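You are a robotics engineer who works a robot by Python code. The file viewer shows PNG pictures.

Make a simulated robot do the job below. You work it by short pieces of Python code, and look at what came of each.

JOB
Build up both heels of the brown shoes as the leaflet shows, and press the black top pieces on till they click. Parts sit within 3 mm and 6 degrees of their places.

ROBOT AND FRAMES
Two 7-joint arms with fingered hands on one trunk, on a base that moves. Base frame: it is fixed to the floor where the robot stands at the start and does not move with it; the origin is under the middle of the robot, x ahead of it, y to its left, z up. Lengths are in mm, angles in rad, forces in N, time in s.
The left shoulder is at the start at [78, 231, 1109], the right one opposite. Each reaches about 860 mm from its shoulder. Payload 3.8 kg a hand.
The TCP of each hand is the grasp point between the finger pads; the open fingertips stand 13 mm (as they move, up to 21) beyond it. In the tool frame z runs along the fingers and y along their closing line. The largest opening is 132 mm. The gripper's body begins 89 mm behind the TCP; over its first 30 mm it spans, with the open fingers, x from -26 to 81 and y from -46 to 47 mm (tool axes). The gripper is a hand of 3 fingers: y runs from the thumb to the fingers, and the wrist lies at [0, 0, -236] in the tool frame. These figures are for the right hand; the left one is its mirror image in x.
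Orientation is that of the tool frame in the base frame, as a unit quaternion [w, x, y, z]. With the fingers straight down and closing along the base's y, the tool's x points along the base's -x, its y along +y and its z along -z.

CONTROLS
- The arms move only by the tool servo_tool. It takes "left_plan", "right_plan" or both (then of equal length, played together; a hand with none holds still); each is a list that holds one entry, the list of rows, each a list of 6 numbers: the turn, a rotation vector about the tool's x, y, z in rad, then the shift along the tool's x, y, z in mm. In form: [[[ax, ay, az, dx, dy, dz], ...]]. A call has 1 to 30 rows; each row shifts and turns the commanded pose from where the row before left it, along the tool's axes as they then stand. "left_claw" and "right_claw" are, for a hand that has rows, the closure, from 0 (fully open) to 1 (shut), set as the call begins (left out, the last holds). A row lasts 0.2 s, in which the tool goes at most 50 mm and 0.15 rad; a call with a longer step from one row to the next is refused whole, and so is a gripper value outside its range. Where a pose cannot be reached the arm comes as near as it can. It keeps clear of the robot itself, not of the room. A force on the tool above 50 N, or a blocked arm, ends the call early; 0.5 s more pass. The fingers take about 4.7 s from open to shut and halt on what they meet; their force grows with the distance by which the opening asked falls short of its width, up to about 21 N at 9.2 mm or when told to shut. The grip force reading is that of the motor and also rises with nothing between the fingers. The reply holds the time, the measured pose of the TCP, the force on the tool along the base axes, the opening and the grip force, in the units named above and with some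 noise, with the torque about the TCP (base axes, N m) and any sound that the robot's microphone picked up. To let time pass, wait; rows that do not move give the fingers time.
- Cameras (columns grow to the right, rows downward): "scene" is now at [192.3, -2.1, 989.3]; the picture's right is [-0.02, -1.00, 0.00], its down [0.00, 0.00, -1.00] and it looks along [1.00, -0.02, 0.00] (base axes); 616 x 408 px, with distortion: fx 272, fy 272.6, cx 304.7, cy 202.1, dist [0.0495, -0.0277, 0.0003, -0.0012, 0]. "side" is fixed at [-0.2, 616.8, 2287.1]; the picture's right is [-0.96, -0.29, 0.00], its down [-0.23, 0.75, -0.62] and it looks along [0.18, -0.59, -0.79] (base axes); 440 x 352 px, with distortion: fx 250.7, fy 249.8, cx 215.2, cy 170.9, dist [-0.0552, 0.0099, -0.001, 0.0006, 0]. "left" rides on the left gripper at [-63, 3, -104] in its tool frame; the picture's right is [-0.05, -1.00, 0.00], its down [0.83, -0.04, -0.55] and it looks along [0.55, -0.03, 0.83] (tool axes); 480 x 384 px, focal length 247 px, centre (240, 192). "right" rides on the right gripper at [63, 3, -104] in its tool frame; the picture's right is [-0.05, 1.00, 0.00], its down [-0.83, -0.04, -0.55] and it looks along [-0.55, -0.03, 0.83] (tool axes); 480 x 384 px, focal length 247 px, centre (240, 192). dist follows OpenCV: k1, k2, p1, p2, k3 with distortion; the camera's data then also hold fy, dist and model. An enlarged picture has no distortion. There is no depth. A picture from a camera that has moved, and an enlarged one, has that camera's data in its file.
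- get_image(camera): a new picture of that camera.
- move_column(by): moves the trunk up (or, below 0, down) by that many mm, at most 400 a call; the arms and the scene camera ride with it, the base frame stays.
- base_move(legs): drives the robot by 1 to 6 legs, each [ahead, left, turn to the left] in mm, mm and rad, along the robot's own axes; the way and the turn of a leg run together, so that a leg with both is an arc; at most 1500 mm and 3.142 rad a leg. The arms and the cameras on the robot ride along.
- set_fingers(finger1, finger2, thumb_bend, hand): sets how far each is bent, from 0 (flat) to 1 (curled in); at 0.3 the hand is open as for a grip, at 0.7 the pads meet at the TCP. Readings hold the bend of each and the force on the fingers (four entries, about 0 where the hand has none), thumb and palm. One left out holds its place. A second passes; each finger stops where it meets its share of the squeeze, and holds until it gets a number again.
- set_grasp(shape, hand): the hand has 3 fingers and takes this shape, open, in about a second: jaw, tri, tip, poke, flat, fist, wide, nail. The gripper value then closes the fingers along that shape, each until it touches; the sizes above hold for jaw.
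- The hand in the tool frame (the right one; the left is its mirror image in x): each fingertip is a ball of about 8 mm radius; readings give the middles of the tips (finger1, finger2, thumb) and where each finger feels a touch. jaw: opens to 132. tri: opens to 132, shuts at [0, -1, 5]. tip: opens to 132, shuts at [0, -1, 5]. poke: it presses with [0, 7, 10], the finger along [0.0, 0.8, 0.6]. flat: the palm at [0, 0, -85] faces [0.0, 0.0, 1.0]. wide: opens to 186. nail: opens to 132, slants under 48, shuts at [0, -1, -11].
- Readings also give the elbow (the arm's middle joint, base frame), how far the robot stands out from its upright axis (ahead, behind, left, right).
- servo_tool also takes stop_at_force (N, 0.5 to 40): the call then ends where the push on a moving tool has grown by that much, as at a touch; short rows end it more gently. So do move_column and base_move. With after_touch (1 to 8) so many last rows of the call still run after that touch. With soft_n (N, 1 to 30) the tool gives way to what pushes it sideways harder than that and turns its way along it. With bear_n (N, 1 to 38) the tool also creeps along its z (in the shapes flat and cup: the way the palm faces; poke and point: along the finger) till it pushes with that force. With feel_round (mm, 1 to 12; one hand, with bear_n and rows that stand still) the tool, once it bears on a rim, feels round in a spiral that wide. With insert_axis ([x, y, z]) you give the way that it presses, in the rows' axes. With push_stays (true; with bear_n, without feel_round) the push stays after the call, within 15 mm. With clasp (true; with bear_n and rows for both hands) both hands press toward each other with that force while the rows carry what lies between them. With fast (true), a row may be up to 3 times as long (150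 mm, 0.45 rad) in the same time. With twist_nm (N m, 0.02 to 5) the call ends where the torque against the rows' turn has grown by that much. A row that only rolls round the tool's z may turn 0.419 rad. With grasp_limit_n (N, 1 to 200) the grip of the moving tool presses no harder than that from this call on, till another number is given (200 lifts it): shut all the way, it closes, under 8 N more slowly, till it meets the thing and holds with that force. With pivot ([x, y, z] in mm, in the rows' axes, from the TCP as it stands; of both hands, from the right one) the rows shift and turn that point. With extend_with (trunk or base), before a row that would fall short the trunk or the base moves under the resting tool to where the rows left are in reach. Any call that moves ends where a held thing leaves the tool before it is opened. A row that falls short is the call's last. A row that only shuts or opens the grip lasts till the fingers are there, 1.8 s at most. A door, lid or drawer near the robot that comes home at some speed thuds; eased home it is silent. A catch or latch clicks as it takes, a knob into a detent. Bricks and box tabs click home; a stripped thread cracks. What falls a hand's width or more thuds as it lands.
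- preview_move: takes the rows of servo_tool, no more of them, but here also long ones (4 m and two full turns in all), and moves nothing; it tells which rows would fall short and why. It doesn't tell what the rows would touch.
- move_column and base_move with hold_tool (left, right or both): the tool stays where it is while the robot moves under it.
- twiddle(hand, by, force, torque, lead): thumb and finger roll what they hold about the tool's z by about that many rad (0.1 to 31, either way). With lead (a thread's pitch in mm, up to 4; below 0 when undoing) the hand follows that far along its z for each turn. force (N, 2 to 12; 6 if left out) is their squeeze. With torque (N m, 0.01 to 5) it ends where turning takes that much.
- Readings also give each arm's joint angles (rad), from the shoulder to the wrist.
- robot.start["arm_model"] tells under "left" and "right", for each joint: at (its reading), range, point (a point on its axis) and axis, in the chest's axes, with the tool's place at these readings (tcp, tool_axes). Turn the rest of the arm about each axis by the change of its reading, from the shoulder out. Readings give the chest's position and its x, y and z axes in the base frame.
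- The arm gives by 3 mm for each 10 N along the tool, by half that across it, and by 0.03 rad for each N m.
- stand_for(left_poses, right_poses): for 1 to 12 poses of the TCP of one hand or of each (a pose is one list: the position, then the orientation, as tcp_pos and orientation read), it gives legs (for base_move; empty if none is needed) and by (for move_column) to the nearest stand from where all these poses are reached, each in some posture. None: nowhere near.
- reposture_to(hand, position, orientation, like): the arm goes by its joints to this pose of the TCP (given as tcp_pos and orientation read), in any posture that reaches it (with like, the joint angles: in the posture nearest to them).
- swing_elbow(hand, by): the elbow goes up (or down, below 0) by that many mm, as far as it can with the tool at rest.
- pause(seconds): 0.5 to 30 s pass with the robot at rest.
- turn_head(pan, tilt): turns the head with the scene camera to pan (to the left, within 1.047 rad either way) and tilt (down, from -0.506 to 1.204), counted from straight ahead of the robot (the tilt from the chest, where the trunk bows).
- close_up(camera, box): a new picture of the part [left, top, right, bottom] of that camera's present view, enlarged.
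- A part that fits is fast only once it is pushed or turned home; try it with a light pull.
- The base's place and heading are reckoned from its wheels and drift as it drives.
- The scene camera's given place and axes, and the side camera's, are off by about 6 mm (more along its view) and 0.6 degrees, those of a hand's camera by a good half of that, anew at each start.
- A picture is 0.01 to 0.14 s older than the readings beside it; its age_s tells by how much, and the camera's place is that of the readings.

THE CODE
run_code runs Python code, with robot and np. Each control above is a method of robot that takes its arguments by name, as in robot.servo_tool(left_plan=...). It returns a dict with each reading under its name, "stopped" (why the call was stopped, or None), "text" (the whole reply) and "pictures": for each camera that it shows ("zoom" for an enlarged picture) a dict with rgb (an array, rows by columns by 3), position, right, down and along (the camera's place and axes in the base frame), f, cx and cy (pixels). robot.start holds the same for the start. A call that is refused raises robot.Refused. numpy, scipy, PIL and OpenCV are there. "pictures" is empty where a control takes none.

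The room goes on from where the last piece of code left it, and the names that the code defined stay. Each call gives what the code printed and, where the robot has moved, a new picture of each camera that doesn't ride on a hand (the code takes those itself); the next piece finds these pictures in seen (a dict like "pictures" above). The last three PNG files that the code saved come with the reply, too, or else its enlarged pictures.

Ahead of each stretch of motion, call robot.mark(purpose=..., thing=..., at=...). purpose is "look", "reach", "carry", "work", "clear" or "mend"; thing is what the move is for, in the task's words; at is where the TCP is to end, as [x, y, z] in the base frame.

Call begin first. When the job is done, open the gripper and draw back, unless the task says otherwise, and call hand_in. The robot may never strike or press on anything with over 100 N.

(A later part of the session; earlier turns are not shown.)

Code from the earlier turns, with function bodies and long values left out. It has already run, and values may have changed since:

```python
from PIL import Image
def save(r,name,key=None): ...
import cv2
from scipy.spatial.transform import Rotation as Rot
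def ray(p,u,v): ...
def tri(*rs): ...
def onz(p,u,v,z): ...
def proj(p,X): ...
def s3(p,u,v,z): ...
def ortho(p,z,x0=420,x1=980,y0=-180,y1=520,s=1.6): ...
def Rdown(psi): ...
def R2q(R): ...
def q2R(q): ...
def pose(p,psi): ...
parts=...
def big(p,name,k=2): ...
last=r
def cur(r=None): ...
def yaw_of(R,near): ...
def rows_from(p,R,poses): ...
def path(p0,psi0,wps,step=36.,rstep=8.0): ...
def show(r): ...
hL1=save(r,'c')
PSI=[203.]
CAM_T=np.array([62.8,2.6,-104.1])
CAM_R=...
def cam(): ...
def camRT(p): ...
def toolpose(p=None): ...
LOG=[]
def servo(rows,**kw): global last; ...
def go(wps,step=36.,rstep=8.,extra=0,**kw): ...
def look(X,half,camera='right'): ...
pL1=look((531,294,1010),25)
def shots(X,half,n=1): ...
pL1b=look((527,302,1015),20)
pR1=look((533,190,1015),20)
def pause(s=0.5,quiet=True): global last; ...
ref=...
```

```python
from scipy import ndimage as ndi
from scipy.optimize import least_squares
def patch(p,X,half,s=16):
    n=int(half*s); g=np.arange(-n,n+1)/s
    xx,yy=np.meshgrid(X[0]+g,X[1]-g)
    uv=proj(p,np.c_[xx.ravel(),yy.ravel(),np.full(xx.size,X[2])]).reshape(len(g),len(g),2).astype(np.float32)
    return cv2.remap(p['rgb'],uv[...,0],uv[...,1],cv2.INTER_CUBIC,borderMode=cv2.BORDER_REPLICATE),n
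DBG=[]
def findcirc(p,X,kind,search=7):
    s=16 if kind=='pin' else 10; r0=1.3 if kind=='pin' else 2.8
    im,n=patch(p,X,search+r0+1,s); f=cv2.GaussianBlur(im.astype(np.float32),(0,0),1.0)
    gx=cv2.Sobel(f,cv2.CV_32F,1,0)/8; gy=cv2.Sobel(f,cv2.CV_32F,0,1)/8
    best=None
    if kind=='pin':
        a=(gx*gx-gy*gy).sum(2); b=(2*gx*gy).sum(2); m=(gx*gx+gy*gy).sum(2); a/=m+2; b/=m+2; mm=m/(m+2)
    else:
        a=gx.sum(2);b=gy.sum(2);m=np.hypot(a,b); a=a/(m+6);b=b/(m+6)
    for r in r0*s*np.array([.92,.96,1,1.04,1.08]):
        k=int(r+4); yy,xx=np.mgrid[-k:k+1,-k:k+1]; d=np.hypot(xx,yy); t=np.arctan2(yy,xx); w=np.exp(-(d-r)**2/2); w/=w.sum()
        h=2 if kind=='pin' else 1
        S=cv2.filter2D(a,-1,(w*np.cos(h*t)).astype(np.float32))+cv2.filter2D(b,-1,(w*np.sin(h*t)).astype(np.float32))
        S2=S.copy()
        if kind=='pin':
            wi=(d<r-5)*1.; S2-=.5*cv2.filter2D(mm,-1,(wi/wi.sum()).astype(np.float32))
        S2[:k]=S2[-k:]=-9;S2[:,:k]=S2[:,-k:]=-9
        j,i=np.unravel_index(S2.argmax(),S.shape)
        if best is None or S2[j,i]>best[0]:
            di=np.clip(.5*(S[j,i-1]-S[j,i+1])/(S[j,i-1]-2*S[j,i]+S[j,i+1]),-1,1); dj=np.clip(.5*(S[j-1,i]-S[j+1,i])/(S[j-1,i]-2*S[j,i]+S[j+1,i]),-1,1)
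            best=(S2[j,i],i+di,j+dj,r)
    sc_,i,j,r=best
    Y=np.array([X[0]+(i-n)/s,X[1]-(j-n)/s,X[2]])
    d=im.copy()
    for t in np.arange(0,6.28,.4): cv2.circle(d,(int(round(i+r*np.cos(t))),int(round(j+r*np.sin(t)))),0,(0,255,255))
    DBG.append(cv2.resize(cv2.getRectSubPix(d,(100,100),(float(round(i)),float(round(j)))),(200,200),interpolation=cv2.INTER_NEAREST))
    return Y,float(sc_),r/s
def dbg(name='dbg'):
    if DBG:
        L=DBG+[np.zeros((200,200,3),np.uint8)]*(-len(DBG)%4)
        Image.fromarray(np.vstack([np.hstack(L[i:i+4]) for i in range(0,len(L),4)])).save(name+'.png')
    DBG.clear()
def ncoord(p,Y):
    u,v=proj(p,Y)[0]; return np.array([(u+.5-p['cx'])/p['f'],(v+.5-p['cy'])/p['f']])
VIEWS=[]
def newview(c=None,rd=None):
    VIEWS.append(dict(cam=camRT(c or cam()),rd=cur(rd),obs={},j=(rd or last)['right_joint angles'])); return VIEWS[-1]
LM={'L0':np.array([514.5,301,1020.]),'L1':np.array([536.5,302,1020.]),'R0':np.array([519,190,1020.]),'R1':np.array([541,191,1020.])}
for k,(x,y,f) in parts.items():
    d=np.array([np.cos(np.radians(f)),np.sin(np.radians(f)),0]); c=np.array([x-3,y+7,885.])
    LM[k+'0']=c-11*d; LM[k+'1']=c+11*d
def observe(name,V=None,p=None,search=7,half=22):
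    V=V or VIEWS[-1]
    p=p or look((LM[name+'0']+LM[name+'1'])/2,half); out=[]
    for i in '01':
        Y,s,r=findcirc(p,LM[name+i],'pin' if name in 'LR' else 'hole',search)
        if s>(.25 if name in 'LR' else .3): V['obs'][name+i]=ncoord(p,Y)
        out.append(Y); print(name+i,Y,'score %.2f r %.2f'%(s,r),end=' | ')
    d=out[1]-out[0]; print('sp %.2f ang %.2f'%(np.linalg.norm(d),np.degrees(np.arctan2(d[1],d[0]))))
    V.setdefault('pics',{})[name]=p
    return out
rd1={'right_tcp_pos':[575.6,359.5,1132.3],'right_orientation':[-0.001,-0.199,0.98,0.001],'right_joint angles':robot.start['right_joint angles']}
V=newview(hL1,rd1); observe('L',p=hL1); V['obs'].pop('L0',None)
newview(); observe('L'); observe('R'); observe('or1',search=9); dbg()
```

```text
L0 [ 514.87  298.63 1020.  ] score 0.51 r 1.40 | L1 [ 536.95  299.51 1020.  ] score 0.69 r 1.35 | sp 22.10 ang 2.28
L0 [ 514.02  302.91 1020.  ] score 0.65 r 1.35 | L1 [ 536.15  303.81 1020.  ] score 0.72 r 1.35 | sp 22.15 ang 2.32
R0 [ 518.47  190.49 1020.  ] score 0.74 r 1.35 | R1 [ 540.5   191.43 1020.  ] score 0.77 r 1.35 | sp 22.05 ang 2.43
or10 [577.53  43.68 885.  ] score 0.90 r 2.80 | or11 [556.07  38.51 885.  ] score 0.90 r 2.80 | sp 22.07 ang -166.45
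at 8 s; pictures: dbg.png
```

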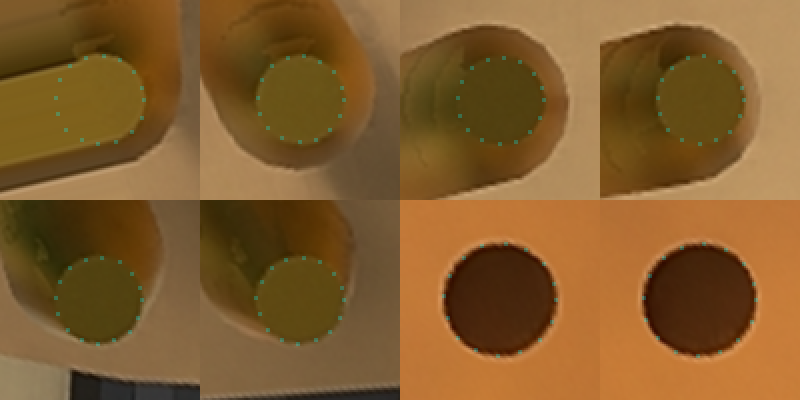

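```python
for k,v in dict(L0=[514.1,302.5,1020.5],L1=[536.1,303.4,1020.5],R0=[518.5,190.5,1020.5],R1=[540.5,191.4,1020.5],or10=[577.3,43.7,885],or11=[556,38.5,885]).items(): LM[k]=np.array(v)
r=go([(575,200,1062,128)],extra=2)
print(toolpose()[0],yaw_of(toolpose()[1],PSI[0]))
newview(); big(cam(),'a')
c=cam()
for n in ['R','L','or1','br1','cr1','or2','br2','red1']:
    uv=proj(c,np.array([LM[n+'0'],LM[n+'1']])); print(n,(uv*2).round().tolist())
observe('R'); dbg()
```

```text
t 9.7 p [ 578.6  200.2 1060.4] psi 127.90 tilt [-0.11  0.31] F [0.0, -0.1, -0.2] M [0.01, 0.01, 0.0] w 78.5 g 0.2 stop None
   tips [[12.5, 47.0, 4.7], [-12.1, 46.3, 4.9], [0.0, -49.6, 3.7]] ff [0.0, 0.1, 0.0, 0.1, 0.0, 0.0] j [2.321, 1.538, -1.25, 2.147, 2.145, -1.761, 0.941] chest [182.5, 276.1, 1085.6]
   >> right_mean force: [0.14, -0.85, 0.36]
   >> right joints allow a turn about the tool's z of: [2.094, -4.014]
[ 578.42  201.74 1062.29] 127.7471026638265
R [[289.0, 212.0], [359.0, 252.0]]
L [[509.0, -318.0], [602.0, -220.0]]
or1 [[348.0, 390.0], [316.0, 381.0]]
br1 [[495.0, 417.0], [465.0, 424.0]]
cr1 [[312.0, 484.0], [338.0, 481.0]]
or2 [[409.0, 545.0], [423.0, 559.0]]
br2 [[525.0, 581.0], [501.0, 582.0]]
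red1 [[615.0, 484.0], [615.0, 463.0]]
R0 [ 520.85  195.28 1020.5 ] score 0.88 r 1.35 | R1 [ 542.99  196.09 1020.5 ] score 0.85 r 1.35 | sp 22.16 ang 2.08
at 10 s; pictures: scene, side, a.png, dbg.png
```

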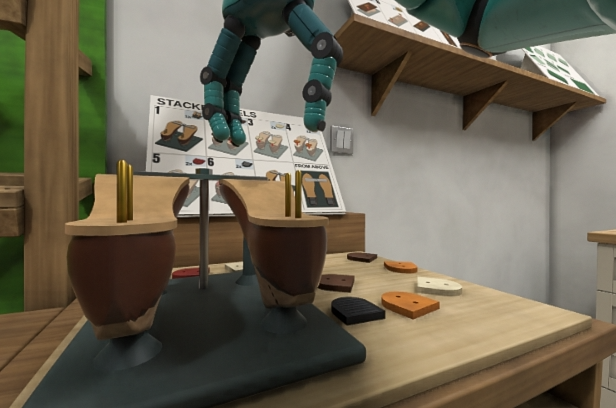

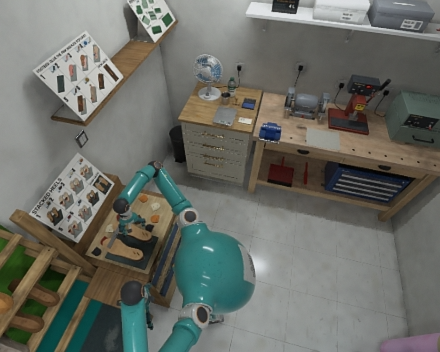

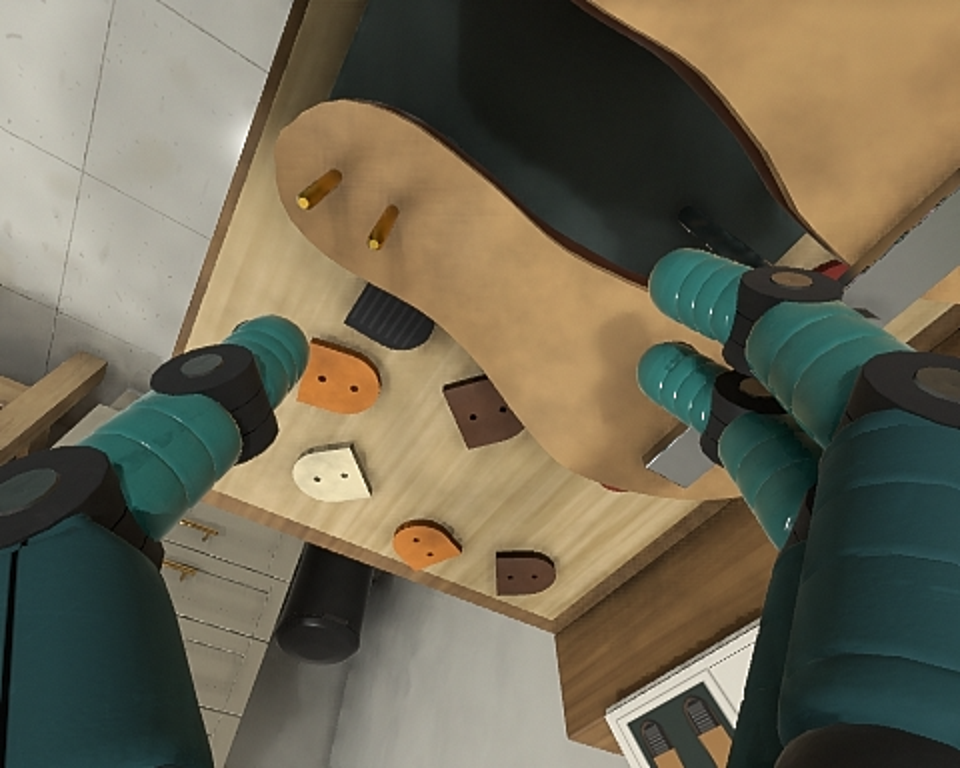

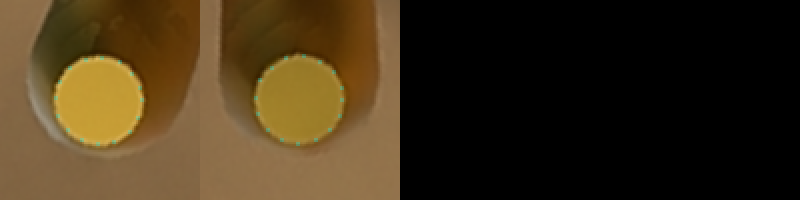

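```python
for n in ['or1','br1','cr1','or2','br2']:
    o=observe(n,search=10)
    if n!='or1': LM[n+'0'],LM[n+'1']=o
dbg()
print(np.degrees(toolpose()[1][:2,2]))
```

```text
or10 [580.31  47.25 885.  ] score 0.90 r 2.80 | or11 [558.7   42.19 885.  ] score 0.90 r 2.80 | sp 22.20 ang -166.82
br10 [674.75  91.09 885.  ] score 0.85 r 2.80 | br11 [661.29  73.43 885.  ] score 0.85 r 2.80 | sp 22.20 ang -127.31
cr10 [595.54 -46.24 885.  ] score 0.92 r 2.80 | cr11 [611.15 -30.55 885.  ] score 0.92 r 2.80 | sp 22.13 ang 45.14
or20 [696.03 -64.46 885.  ] score 0.89 r 2.80 | or21 [716.06 -73.96 885.  ] score 0.89 r 2.80 | sp 22.17 ang -25.37
br20 [811.92 -46.44 885.  ] score 0.83 r 2.80 | br21 [794.2  -59.84 885.  ] score 0.84 r 2.80 | sp 22.22 ang -142.91
[-0.04  0.32]
at 10 s; pictures: dbg.png
```

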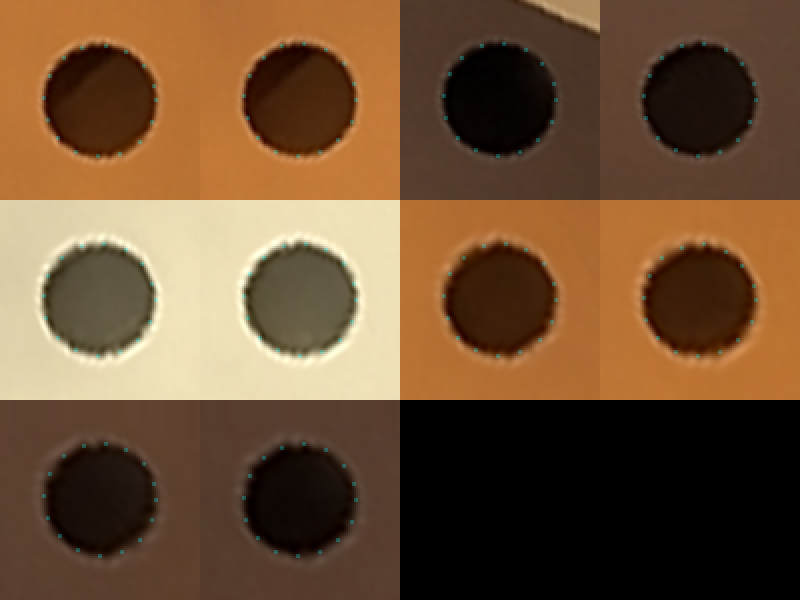

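```python
def status():
    t,R=toolpose(); p,S=cur(); print('cam-derived',t,'%.2f'%yaw_of(R,PSI[0]),np.degrees(R[:2,2]),'diff',t-p)
def inview(names=None):
    c=cam()
    for n in names or ['R','L']+list(parts):
        if n+'0' not in LM: continue
        uv=proj(c,np.array([LM[n+'0'],LM[n+'1']]))
        if (uv>0).all() and (uv[:,0]<480).all() and (uv[:,1]<384).all(): print(n,(uv.mean(0)*2).round().tolist(),end='; ')
    print(); big(c,'a')
r=go([(625,125,1056,88),(660,76,1010,53)],extra=2)
status(); newview(); inview()
for n in ['or1','br1','cr1']: observe(n,search=10)
dbg()
```

```text
t 12.2 p [ 658.9   75.7 1011.6] psi 52.72 tilt [-0.05 -0.15] F [-0.1, 0.3, 0.5] M [0.0, 0.01, -0.01] w 78.5 g 0.1 stop None
   tips [[12.5, 47.0, 4.7], [-12.1, 46.3, 4.9], [0.0, -49.6, 3.7]] ff [0.0, 0.1, 0.0, 0.1, 0.0, 0.0] j [2.136, 1.869, -1.347, 2.051, 1.962, -1.723, 1.744] chest [182.6, 276.0, 1085.6]
   >> right_mean force: [0.28, 0.25, -0.5]
   >> right joints allow a turn about the tool's z of: [1.222, -4.712]
cam-derived [ 659.48   78.04 1010.6 ] 52.66 [ 0.13 -0.23] diff [ 0.58  2.34 -1.  ]
br1 [489.0, 198.0]; br2 [898.0, 233.0]; cr1 [534.0, 431.0]; or1 [396.0, 380.0]; or2 [718.0, 370.0]; bk1 [315.0, 291.0]; 
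or10 [566.97  44.95 885.  ] score 0.87 r 2.80 | or11 [566.9   44.93 885.  ] score 0.72 r 2.69 | sp 0.07 ang -165.31
br10 [682.08  93.89 885.  ] score 0.79 r 2.80 | br11 [668.76  76.25 885.  ] score 0.82 r 2.80 | sp 22.10 ang -127.05
cr10 [603.71 -43.42 885.  ] score 0.92 r 2.80 | cr11 [619.2  -27.72 885.  ] score 0.92 r 2.80 | sp 22.05 ang 45.38
at 12 s; pictures: scene, side, a.png, dbg.png
```

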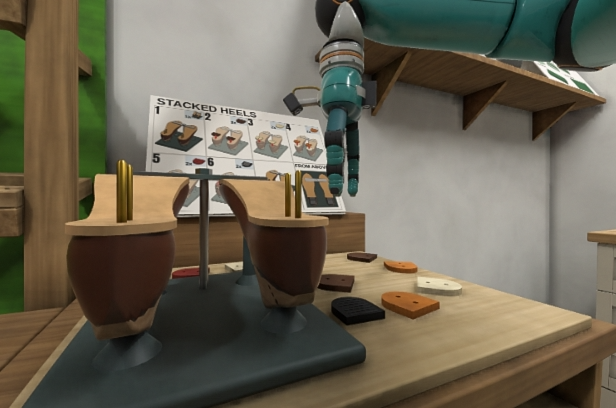

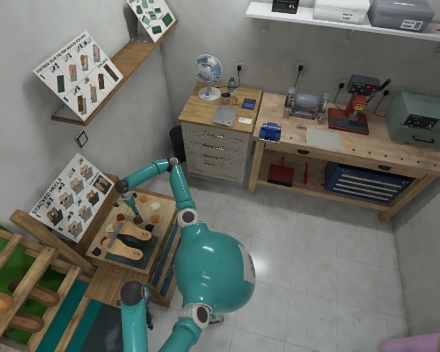

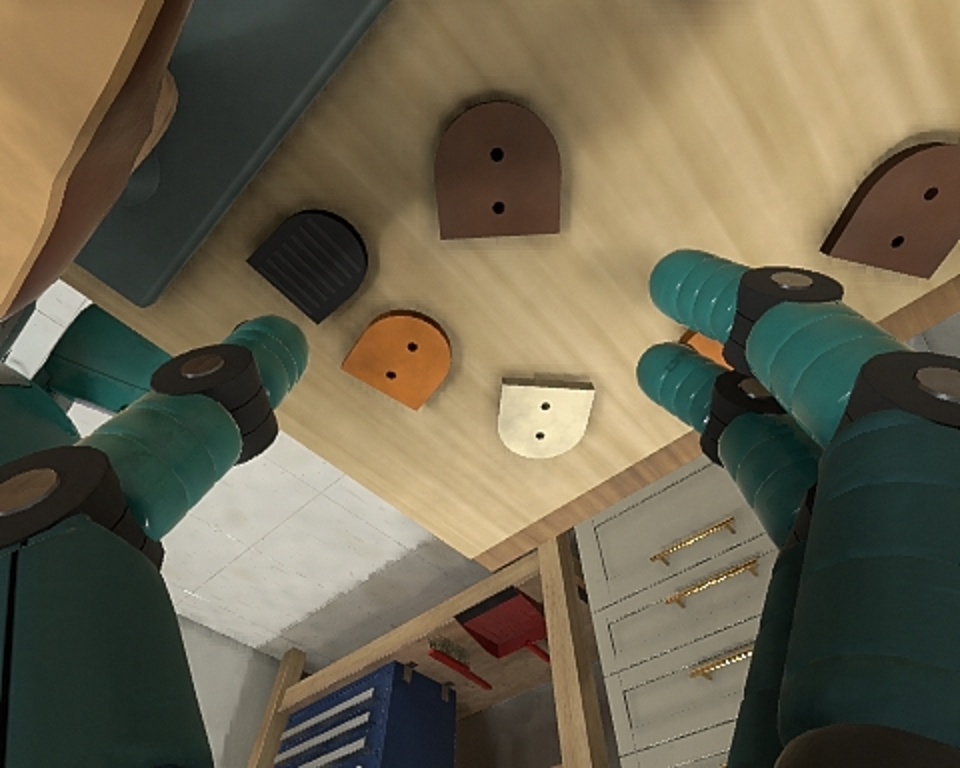

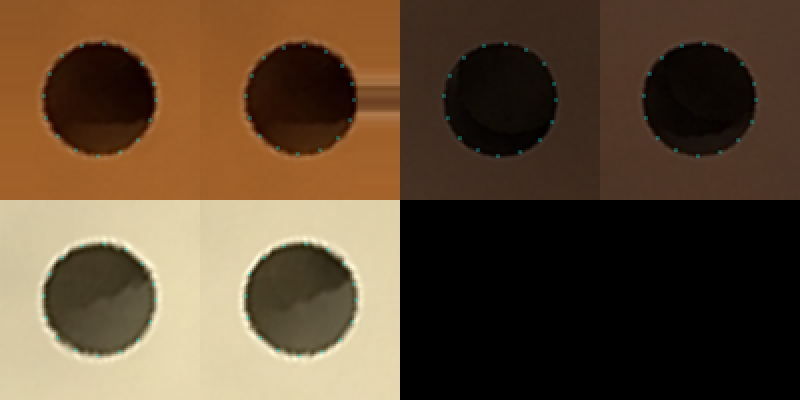

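```python
LM['or10']=np.array([588.3,50,885.]);LM['or11']=np.array([567,45,885.])
for i in '01': LM['br2'+i]=LM['br2'+i]+[7,3,0]
observe('or1');observe('br2',half=28);dbg()
def bundle(src,sp=1.0,sr=0.002,verbose=True,views=None):
    views=views or VIEWS
    names=sorted({k for V in views for k in V['obs']}); idx={k:i for i,k in enumerate(names)}; nv=len(views)
    def base(V):
        if src=='cam':
            Rc,t=V['cam']; R=Rc@CAM_R.T; return t-R@CAM_T,R
        return V['rd']
    B=[base(V) for V in views]
    def unpack(x): return CAM_T+x[:3],CAM_R@Rot.from_rotvec(x[3:6]).as_matrix(),x[6],x[7:7+6*nv].reshape(nv,6),x[7+6*nv:].reshape(-1,3)
    def res(x,parts_=False):
        ct,cR,df,dv,L=unpack(x); e=[]
        for V,(t,R),d in zip(views,B,dv):
            if not V['obs']: continue
            R=Rot.from_rotvec(d[3:]).as_matrix()@R; t=t+d[:3]
            ks=list(V['obs']); Q=(L[[idx[k] for k in ks]]-(t+R@ct))@(R@cR)
            e.append((((1+df)*Q[:,:2]/Q[:,2:]-np.array([V['obs'][k] for k in ks]))/0.0004).ravel())
        e=np.concatenate(e)
        pr=[dv[:,:3].ravel()/sp,dv[:,3:].ravel()/sr,x[:3]/4,x[3:6]/0.006,[df/0.005]]
        for k in names:
            if k[-1]=='0' and k[:-1]+'1' in idx: 
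                d=L[idx[k]]-L[idx[k[:-1]+'1']]; pr.append([(np.linalg.norm(d)-22)/.03])
        for grp in ([idx[k] for k in names if k[0] in 'LR' and len(k)==2],[idx[k] for k in names if k[0] not in 'LR']):
            if grp: pr.append((L[grp,2]-L[grp,2].mean())/.05)
        if parts_: return e
        return np.concatenate([e]+pr)
    x0=np.r_[np.zeros(7+6*nv),np.concatenate([LM[k] for k in names])]
    s=least_squares(res,x0,x_scale='jac'); ct,cR,df,dv,L=unpack(s.x)
    sd=np.sqrt(np.diag(np.linalg.inv(s.jac.T@s.jac)))
    if verbose:
        print(src,'cost %.1f'%(2*s.cost),'rms',np.sqrt((res(s.x,True)**2).mean()).round(2),'ct',ct,'+-',sd[:3],'rot deg',np.degrees(s.x[3:6]),'df %.4f'%df)
        for d in dv[-verbose if verbose is not True else 0:]: print('   dv',d[:3],np.degrees(d[3:]))
        print('  ',{k:L[idx[k]].round(1).tolist() for k in names})
    return dict(ct=ct,cR=cR,df=df,dv=dv,L={k:L[idx[k]] for k in names},B=B)
Bc=bundle('cam'); Br=bundle('rd')
```

```text
or10 [588.4   50.01 885.  ] score 0.89 r 2.80 | or11 [566.97  44.94 885.  ] score 0.88 r 2.80 | sp 22.02 ang -166.70
br20 [819.65 -43.67 885.  ] score 0.82 r 2.80 | br21 [802.01 -57.11 885.  ] score 0.83 r 2.80 | sp 22.17 ang -142.67
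cam cost 7.6 rms 0.1 ct [  56.16    3.91 -104.01] +- [0.98 0.74 4.  ] rot deg [-0.12 -0.14 -0.16] df 0.0001
   dv [-0.07  0.71 -0.13] [ 0.02  0.   -0.01]
   dv [ 0.35 -0.69  0.02] [-0.05  0.   -0.05]
   dv [-0.29  0.25 -0.74] [ 0.04 -0.01  0.08]
   dv [ 0.   -0.26  0.85] [-0.01  0.04 -0.02]
   {'L0': [521.2, 302.9, 1021.0], 'L1': [543.1, 303.8, 1021.0], 'R0': [525.7, 190.9, 1021.0], 'R1': [547.7, 191.8, 1021.0], 'br10': [678.2, 87.8, 887.2], 'br11': [665.0, 70.2, 887.2], 'br20': [814.7, -48.3, 887.2], 'br21': [797.2, -61.8, 887.2], 'cr10': [600.3, -49.0, 887.2], 'cr11': [615.7, -33.3, 887.2], 'or10': [584.9, 43.9, 887.2], 'or11': [563.5, 38.8, 887.2], 'or20': [700.0, -66.7, 887.2], 'or21': [719.9, -76.1, 887.2]}
rd cost 4.4 rms 0.08 ct [  56.88    3.19 -104.09] +- [0.99 0.74 4.  ] rot deg [-0.04 -0.05 -0.15] df -0.0016
   dv [-0.1   0.03 -0.01] [ 0.  0. -0.]
   dv [0.39 0.17 0.09] [-0.04  0.03 -0.04]
   dv [-0.23 -0.07  0.44] [-0.02 -0.05  0.05]
   dv [-0.07 -0.13 -0.52] [ 0.01 -0.01  0.01]
   {'L0': [520.2, 301.3, 1020.4], 'L1': [542.2, 302.2, 1020.4], 'R0': [525.0, 189.3, 1020.4], 'R1': [547.0, 190.3, 1020.4], 'br10': [677.7, 86.9, 887.0], 'br11': [664.5, 69.3, 886.9], 'br20': [814.5, -48.8, 887.0], 'br21': [797.1, -62.2, 886.9], 'cr10': [600.1, -50.0, 886.9], 'cr11': [615.5, -34.3, 886.9], 'or10': [584.5, 42.9, 887.0], 'or11': [563.1, 37.7, 887.0], 'or20': [699.8, -67.5, 887.0], 'or21': [719.7, -76.8, 886.9]}
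at 12 s; pictures: dbg.png
```

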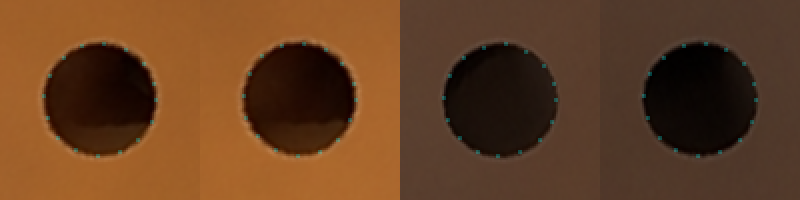

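```python
CAL=Br; LM.update(CAL['L'])
def calpic(p,tp=None):
    t,R=tp or cur(); Rc=R@CAL['cR']; q=dict(p)
    q.update(position=t+R@CAL['ct'],right=Rc[:,0],down=Rc[:,1],along=Rc[:,2],f=p['f']*(1+CAL['df']),cx=p['cx']-.5,cy=p['cy']-.5,raw=p); return q
def ncoord(p,Y):
    u,v=proj(p,Y)[0]; p=p.get('raw',p); return np.array([(u+.5-p['cx'])/p['f'],(v+.5-p['cy'])/p['f']])
C0=cam()
def look(X,half,camera='right'):
    c=calpic(C0) if camera=='right' else robot.get_image(camera=camera)['pictures'][camera]; H,W=c['rgb'].shape[:2]
    u,v=proj(c,np.array(X,float))[0]; d=(np.array(X)-c['position'])@c['along']
    h=min(max(half*c['f']/d,H/12),H/2); w=h*W/H
    u=np.clip(u,w,W-w); v=np.clip(v,h,H-h)
    z=robot.close_up(camera=camera,box=[int(round(u-w)),int(round(v-h)),int(round(u+w)),int(round(v+h))])['pictures']['zoom']
    return calpic(z) if camera=='right' else z
def mid(n): return (LM[n+'0']+LM[n+'1'])/2
def ang(n): d=LM[n+'1']-LM[n+'0']; return np.degrees(np.arctan2(d[1],d[0]))
def dirv(a): return np.array([np.cos(np.radians(a)),np.sin(np.radians(a)),0])
def rpatch(p,X,a,half=40,s=10):
    g=np.arange(-half*s,half*s+1)/s; uu,vv=np.meshgrid(g,-g)
    uv=proj(p,X+uu.reshape(-1,1)*dirv(a)+vv.reshape(-1,1)*dirv(a+90)).reshape(len(g),len(g),2).astype(np.float32)
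    return cv2.remap(p['rgb'],uv[...,0],uv[...,1],cv2.INTER_CUBIC)
ims=[rpatch(look(mid(n),45),mid(n),ang(n),s=5) for n in ['br1','cr1','or1']]
Image.fromarray(np.hstack(ims)).save('b.png')
pbk1=look((578,108,887),45)
g=mid('br1')+6*dirv(ang('br1')); print(g,ang('br1'))
r=go([(g[0],g[1],960,53),(g[0],g[1],910,53)],step=25,extra=2,right_claw=0.45)
status(); newview(); observe('br1'); inview(); DBG.clear()
big(look((g[0],g[1],900),45,'scene'),'c')
```

```text
[667.51  73.34 886.95] -126.87187796346736
t 13.8 p [667.1  72.9 909.9] psi 53.23 tilt [-0.05 -0.15] F [0.7, 0.9, -0.3] M [0.01, -0.01, 0.0] w 72.2 g 0.0 stop None
   tips [[11.8, 44.0, 5.0], [-12.1, 43.9, 5.9], [0.2, -45.0, 4.9]] ff [0.1, 0.0, 0.0, 0.1, 0.0, 0.0] j [1.925, 1.871, -1.45, 2.128, 1.805, -1.44, 1.719] chest [182.4, 276.0, 1085.6]
   >> right_mean force: [0.1, 0.38, -0.57]
   >> right joints allow a turn about the tool's z of: [1.222, -4.712]
cam-derived [667.87  73.03 910.59] 53.22 [ 0.09 -0.18] diff [0.77 0.13 0.69]
br10 [674.74  84.29 886.95] score 0.09 r 2.58 | br11 [662.05  75.5  886.95] score 0.13 r 2.58 | sp 15.44 ang -145.32
br1 [479.0, 297.0]; cr1 [545.0, 585.0]; or1 [347.0, 520.0]; or2 [809.0, 519.0]; bk1 [203.0, 415.0];
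at 14 s; pictures: scene, side, b.png, a.png, c.png
```

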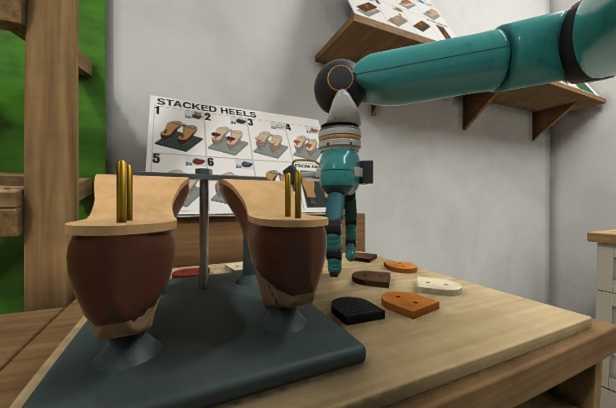

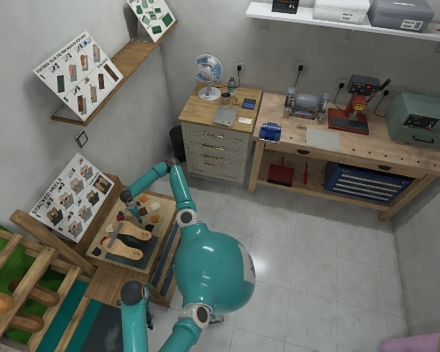

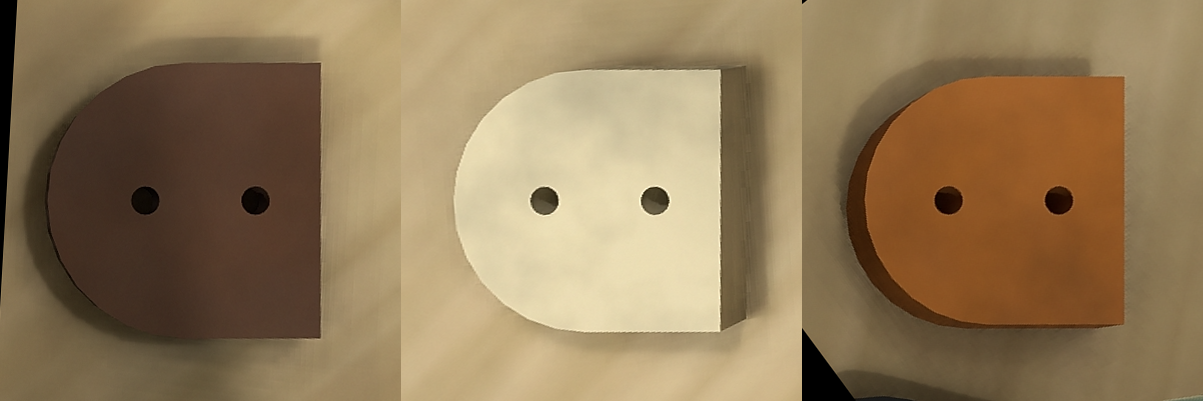

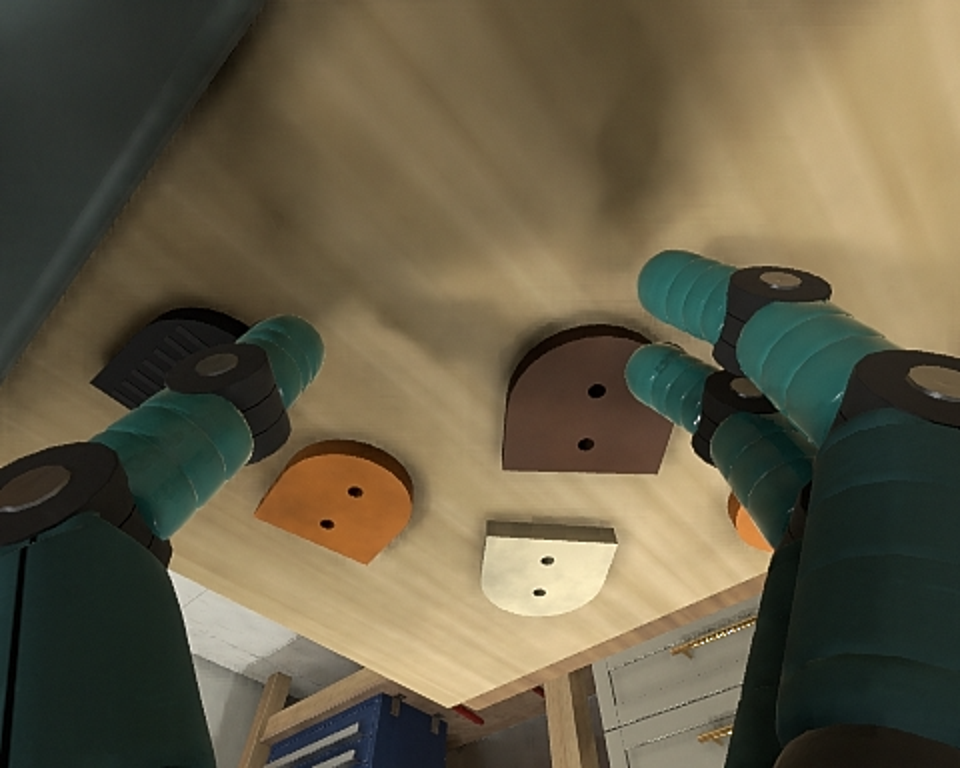

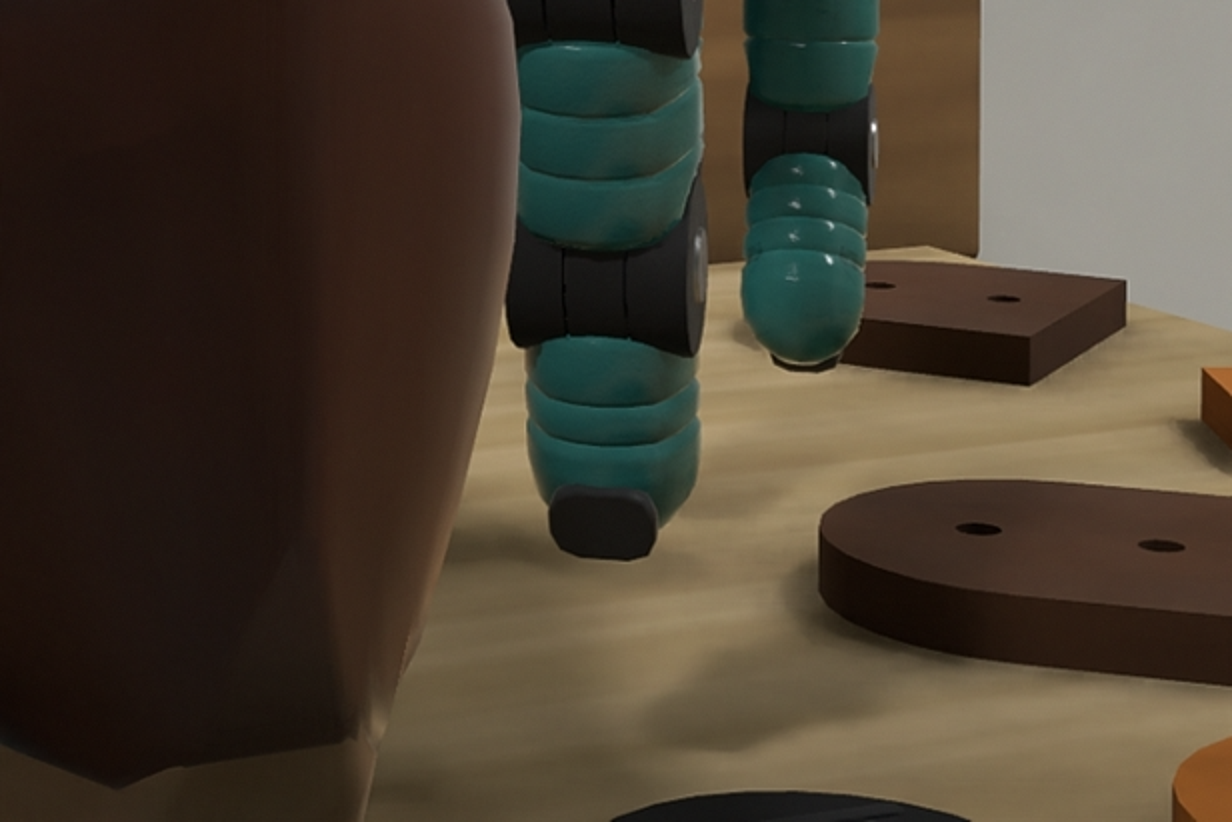

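```python
c=calpic(cam())
LM['br1b0']=onz(c,597/2,391/2,887);LM['br1b1']=onz(c,585/2,444/2,887)
o=observe('br1b'); LM['br1b0'],LM['br1b1']=o
observe('or1');observe('cr1'); dbg()
print(mid('br1b'),ang('br1b'))
CAL=bundle('rd',sp=.6); LM.update(CAL['L'])
r=robot.close_up(camera='side',box=[80,180,190,280]); big(r['pictures']['zoom'],'a')
```

```text
br1b0 [675.59  25.65 887.  ] score 0.83 r 2.80 | br1b1 [661.03   9.21 887.  ] score 0.84 r 2.80 | sp 21.96 ang -131.52
or10 [583.96  43.31 886.95] score 0.86 r 2.80 | or11 [562.56  38.2  886.95] score 0.87 r 2.80 | sp 22.00 ang -166.56
cr10 [599.5  -49.45 886.95] score 0.92 r 2.80 | cr11 [614.9  -33.76 886.95] score 0.91 r 2.80 | sp 21.99 ang 45.54
[668.31  17.43 887.  ] -131.52297750970865
rd cost 6.5 rms 0.1 ct [  56.8     3.28 -104.08] +- [0.76 0.51 4.  ] rot deg [-0.04 -0.05 -0.15] df -0.0022
   dv [-0.09  0.03 -0.01] [ 0.    0.01 -0.  ]
   dv [ 0.33  0.14 -0.  ] [-0.04  0.03 -0.04]
   dv [-0.34 -0.08  0.32] [-0.02 -0.05  0.03]
   dv [-0.28  0.02 -0.47] [ 0.03 -0.01 -0.01]
   dv [ 0.37 -0.11  0.16] [-0.02 -0.01  0.04]
   {'L0': [520.2, 301.3, 1020.3], 'L1': [542.2, 302.3, 1020.3], 'R0': [524.9, 189.4, 1020.3], 'R1': [546.9, 190.3, 1020.3], 'br10': [677.6, 87.1, 887.1], 'br11': [664.4, 69.5, 887.1], 'br1b0': [676.0, 25.4, 887.1], 'br1b1': [661.5, 8.9, 887.1], 'br20': [814.3, -48.6, 887.1], 'br21': [796.9, -62.1, 887.1], 'cr10': [599.9, -49.8, 887.1], 'cr11': [615.3, -34.1, 887.1], 'or10': [584.3, 43.0, 887.1], 'or11': [562.9, 37.9, 887.1], 'or20': [699.6, -67.3, 887.1], 'or21': [719.6, -76.6, 887.1]}
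at 14 s; pictures: dbg.png, a.png
```

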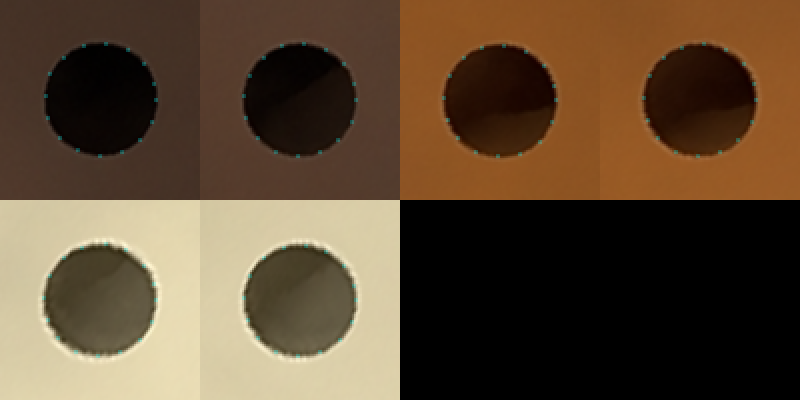

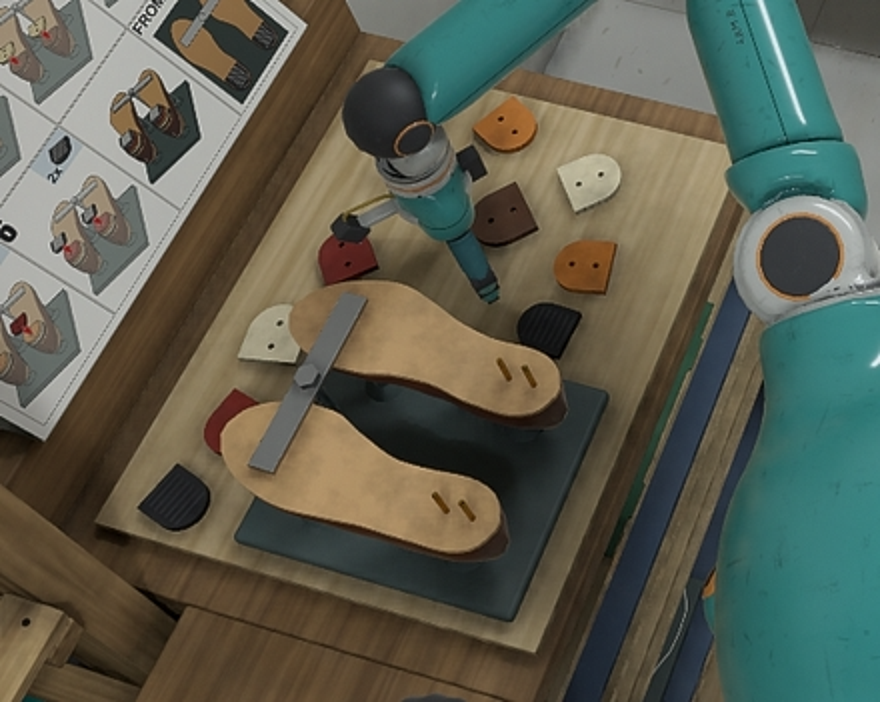

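```python
g=mid('br1b')+7*dirv(ang('br1b')); a=ang('br1b')+180
robot.mark(purpose='mend',thing='brown heel lift',at=[float(g[0]),float(g[1]),892])
r=go([(666,45,916,51),(g[0],g[1],910,a)],step=22,extra=2)
status(); newview(); observe('br1b'); observe('or1'); inview(); DBG.clear()
big(look((g[0],g[1],895),35,'scene'),'c')
```

```text
t 15.0 p [663.4  11.5 909.6] psi 48.41 tilt [0.16 0.2 ] F [-0.3, 0.4, 0.3] M [-0.03, 0.01, 0.03] w 72.3 g 0.2 stop None
   tips [[11.8, 44.0, 5.0], [-12.1, 43.9, 5.9], [0.2, -45.0, 4.9]] ff [0.0, 0.0, 0.1, 0.0, 0.0, 0.1] j [1.873, 2.04, -1.463, 2.117, 1.819, -1.412, 1.614] chest [182.6, 276.1, 1085.6]
   >> right_mean force: [0.73, 0.06, 0.26]
   >> right joints allow a turn about the tool's z of: [1.396, -4.538]
cam-derived [663.81  13.34 910.28] 48.32 [0.22 0.06] diff [0.41 1.84 0.68]
br1b0 [674.92  25.75 887.1 ] score 0.85 r 2.80 | br1b1 [660.36   9.29 887.09] score 0.85 r 2.80 | sp 21.98 ang -131.49
or10 [583.52  38.85 887.09] score 0.22 r 2.58 | or11 [555.3   31.93 887.1 ] score 0.15 r 2.80 | sp 29.05 ang -166.22
br1 [304.0, 112.0]; cr1 [478.0, 510.0]; or1 [233.0, 438.0]; or2 [774.0, 400.0]; bk1 [37.0, 311.0];
at 15 s; pictures: scene, side, a.png, c.png
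```

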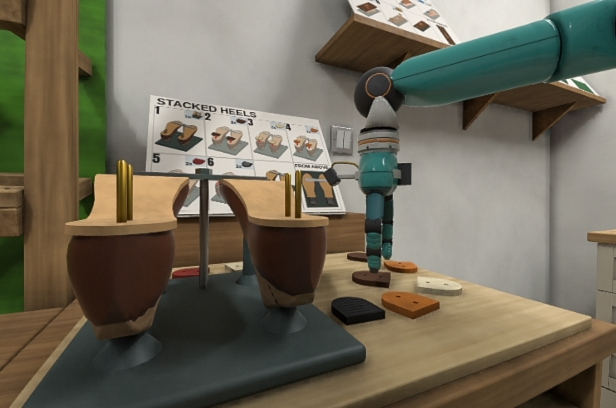

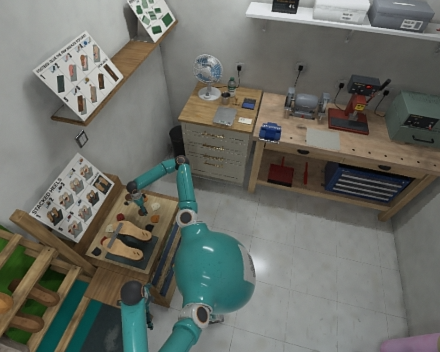

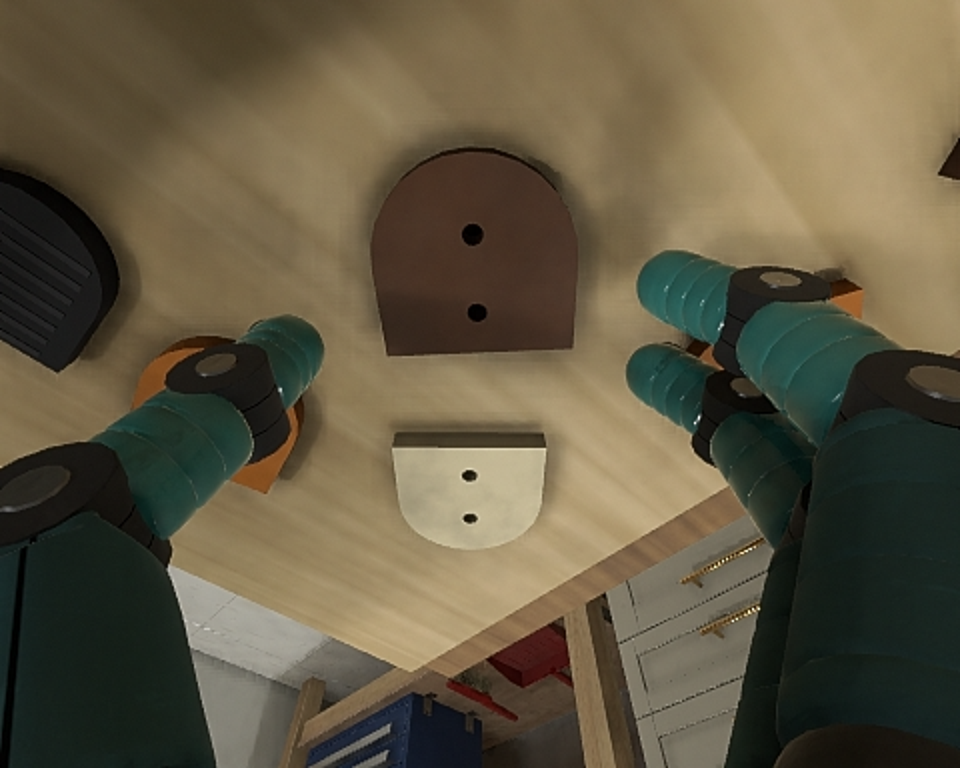

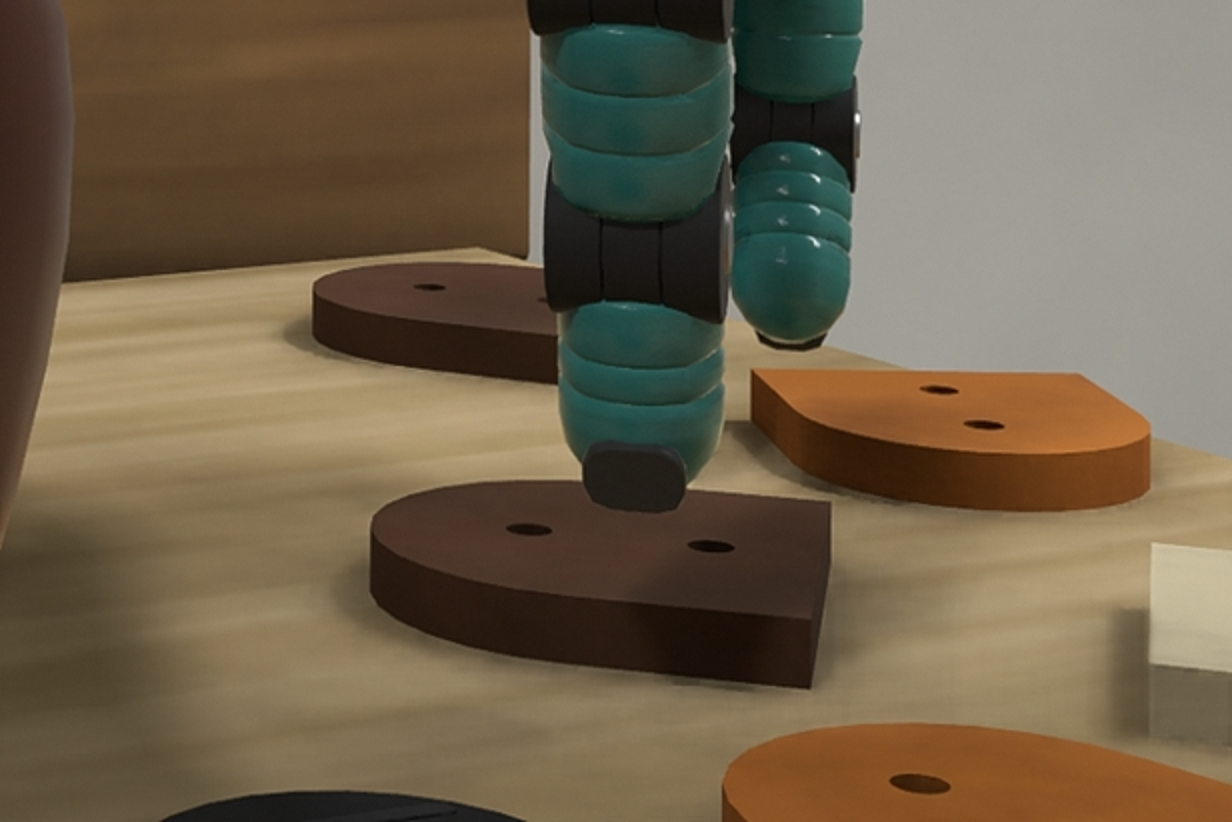

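```python
robot.mark(purpose='reach',thing='brown heel lift',at=[float(g[0]),float(g[1]),892])
r=servo([[0,0,0,0,0,5]]*2+[[0,0,0,0,0,1.5]]*10,stop_at_force=2.5)
status(); big(look((g[0],g[1],890),35,'scene'),'c')
```

```text
t 18.1 p [665.4  11.7 887. ] psi 48.41 tilt [0.21 0.09] F [-0.3, -0.5, 0.0] M [-0.02, -0.02, 0.0] w 72.3 g 0.1 stop stopped in row 12 (right hand): the force on the tool changed by as much as was asked; the commanded pose now lies on the row's line, as far along as the tool got
   tips [[11.8, 44.0, 5.0], [-12.1, 43.9, 5.9], [0.2, -45.0, 4.9]] ff [0.2, 0.4, 0.0, 0.0, 0.0, 0.0] j [1.826, 2.025, -1.492, 2.128, 1.78, -1.34, 1.625] chest [182.5, 276.0, 1085.6]
   >> right_touch: [-, [-13.6, 45.8, 14.0], -]
   >> right joints allow a turn about the tool's z of: [1.396, -4.538]
   >> stopped in row 12 (right hand): the force on the tool changed by as much as was asked; the commanded pose now lies on the row's line, as far along as the tool got
cam-derived [664.68  13.68 885.94] 48.42 [0.33 0.01] diff [-0.72  1.98 -1.06]
at 18 s; pictures: scene, side, c.png
```

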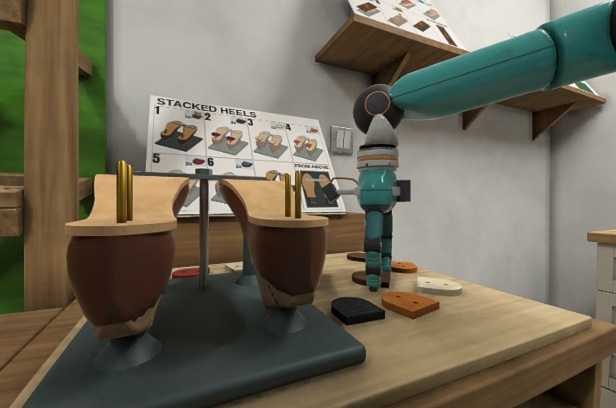

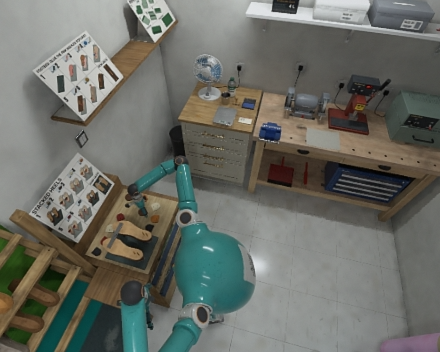

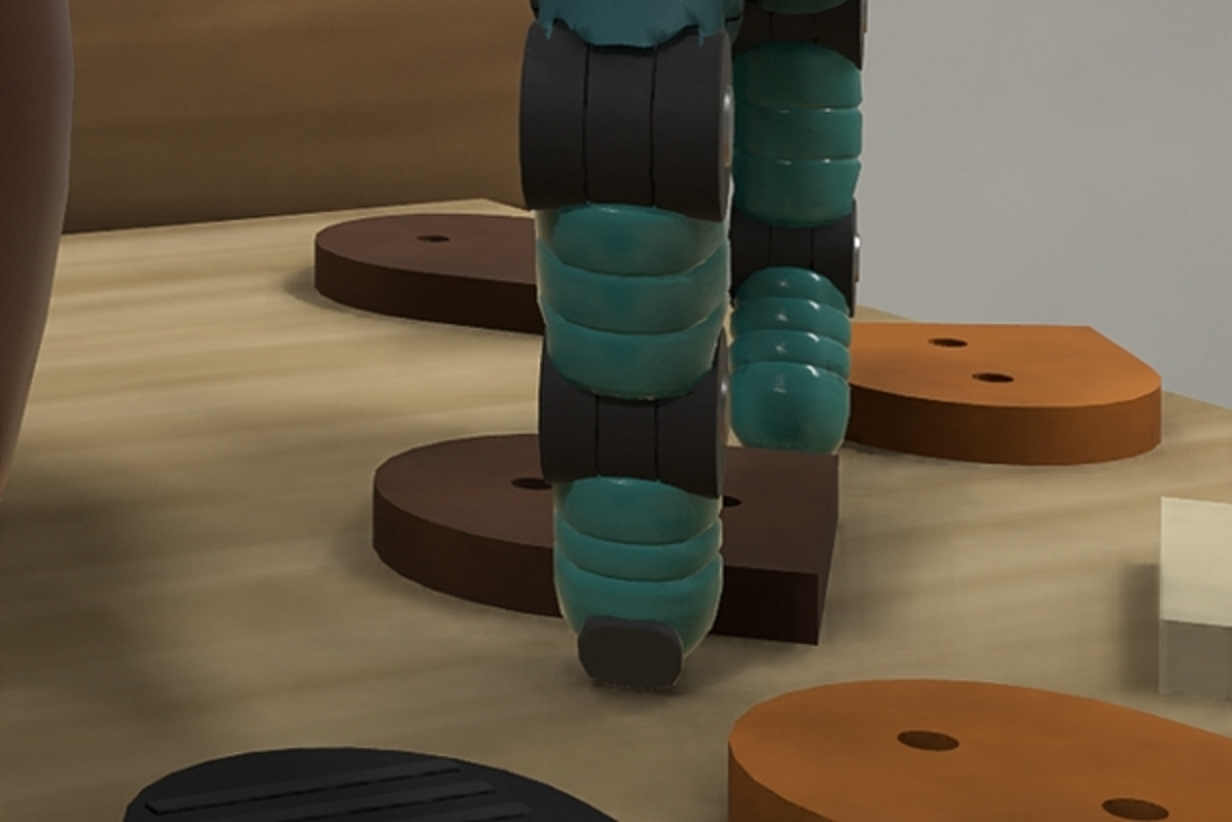

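```python
newview(); observe('br1b'); observe('cr1'); DBG.clear()
Z=[0.]*6
r=servo([Z]*6,right_claw=1.0,grasp_limit_n=14,bear_n=2)
status(); big(look((g[0],g[1],890),35,'scene'),'c'); big(cam(),'a')
tmp={'obs':{}}; observe('br1b',V=tmp); DBG.clear()
```

```text
br1b0 [676.3   24.73 887.1 ] score 0.82 r 2.80 | br1b1 [661.57   8.12 887.09] score 0.82 r 2.80 | sp 22.20 ang -131.56
cr10 [599.41 -51.09 887.09] score 0.90 r 2.80 | cr11 [614.95 -35.26 887.09] score 0.90 r 2.80 | sp 22.19 ang 45.52
t 20.7 p [664.   12.1 887.8] psi 48.41 tilt [0.16 0.2 ] F [-0.2, 0.0, 2.3] M [0.05, 0.01, -0.01] w 49.3 g 13.7 stop None
   tips [[12.4, 33.0, 5.4], [-11.9, 33.0, 5.0], [-0.1, -32.1, 3.9]] ff [6.4, 6.5, 0.1, 0.0, 12.3, 0.1] j [1.826, 2.026, -1.492, 2.128, 1.784, -1.34, 1.621] chest [182.4, 276.0, 1085.6]
   >> right_mean force: [-0.04, -0.02, 2.38]
   >> right_touch: [[10.5, 28.2, 7.1], [-12.0, 26.7, 7.1], [0.6, -27.3, 6.5]]
   >> right joints allow a turn about the tool's z of: [1.396, -4.538]
cam-derived [665.4   13.03 886.25] 48.38 [0.3  0.03] diff [ 1.4   0.93 -1.55]
br1b0 [675.54  25.73 887.1 ] score 0.82 r 2.80 | br1b1 [660.81   9.06 887.09] score 0.82 r 2.80 | sp 22.24 ang -131.45
at 21 s; pictures: scene, side, c.png, a.png
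```

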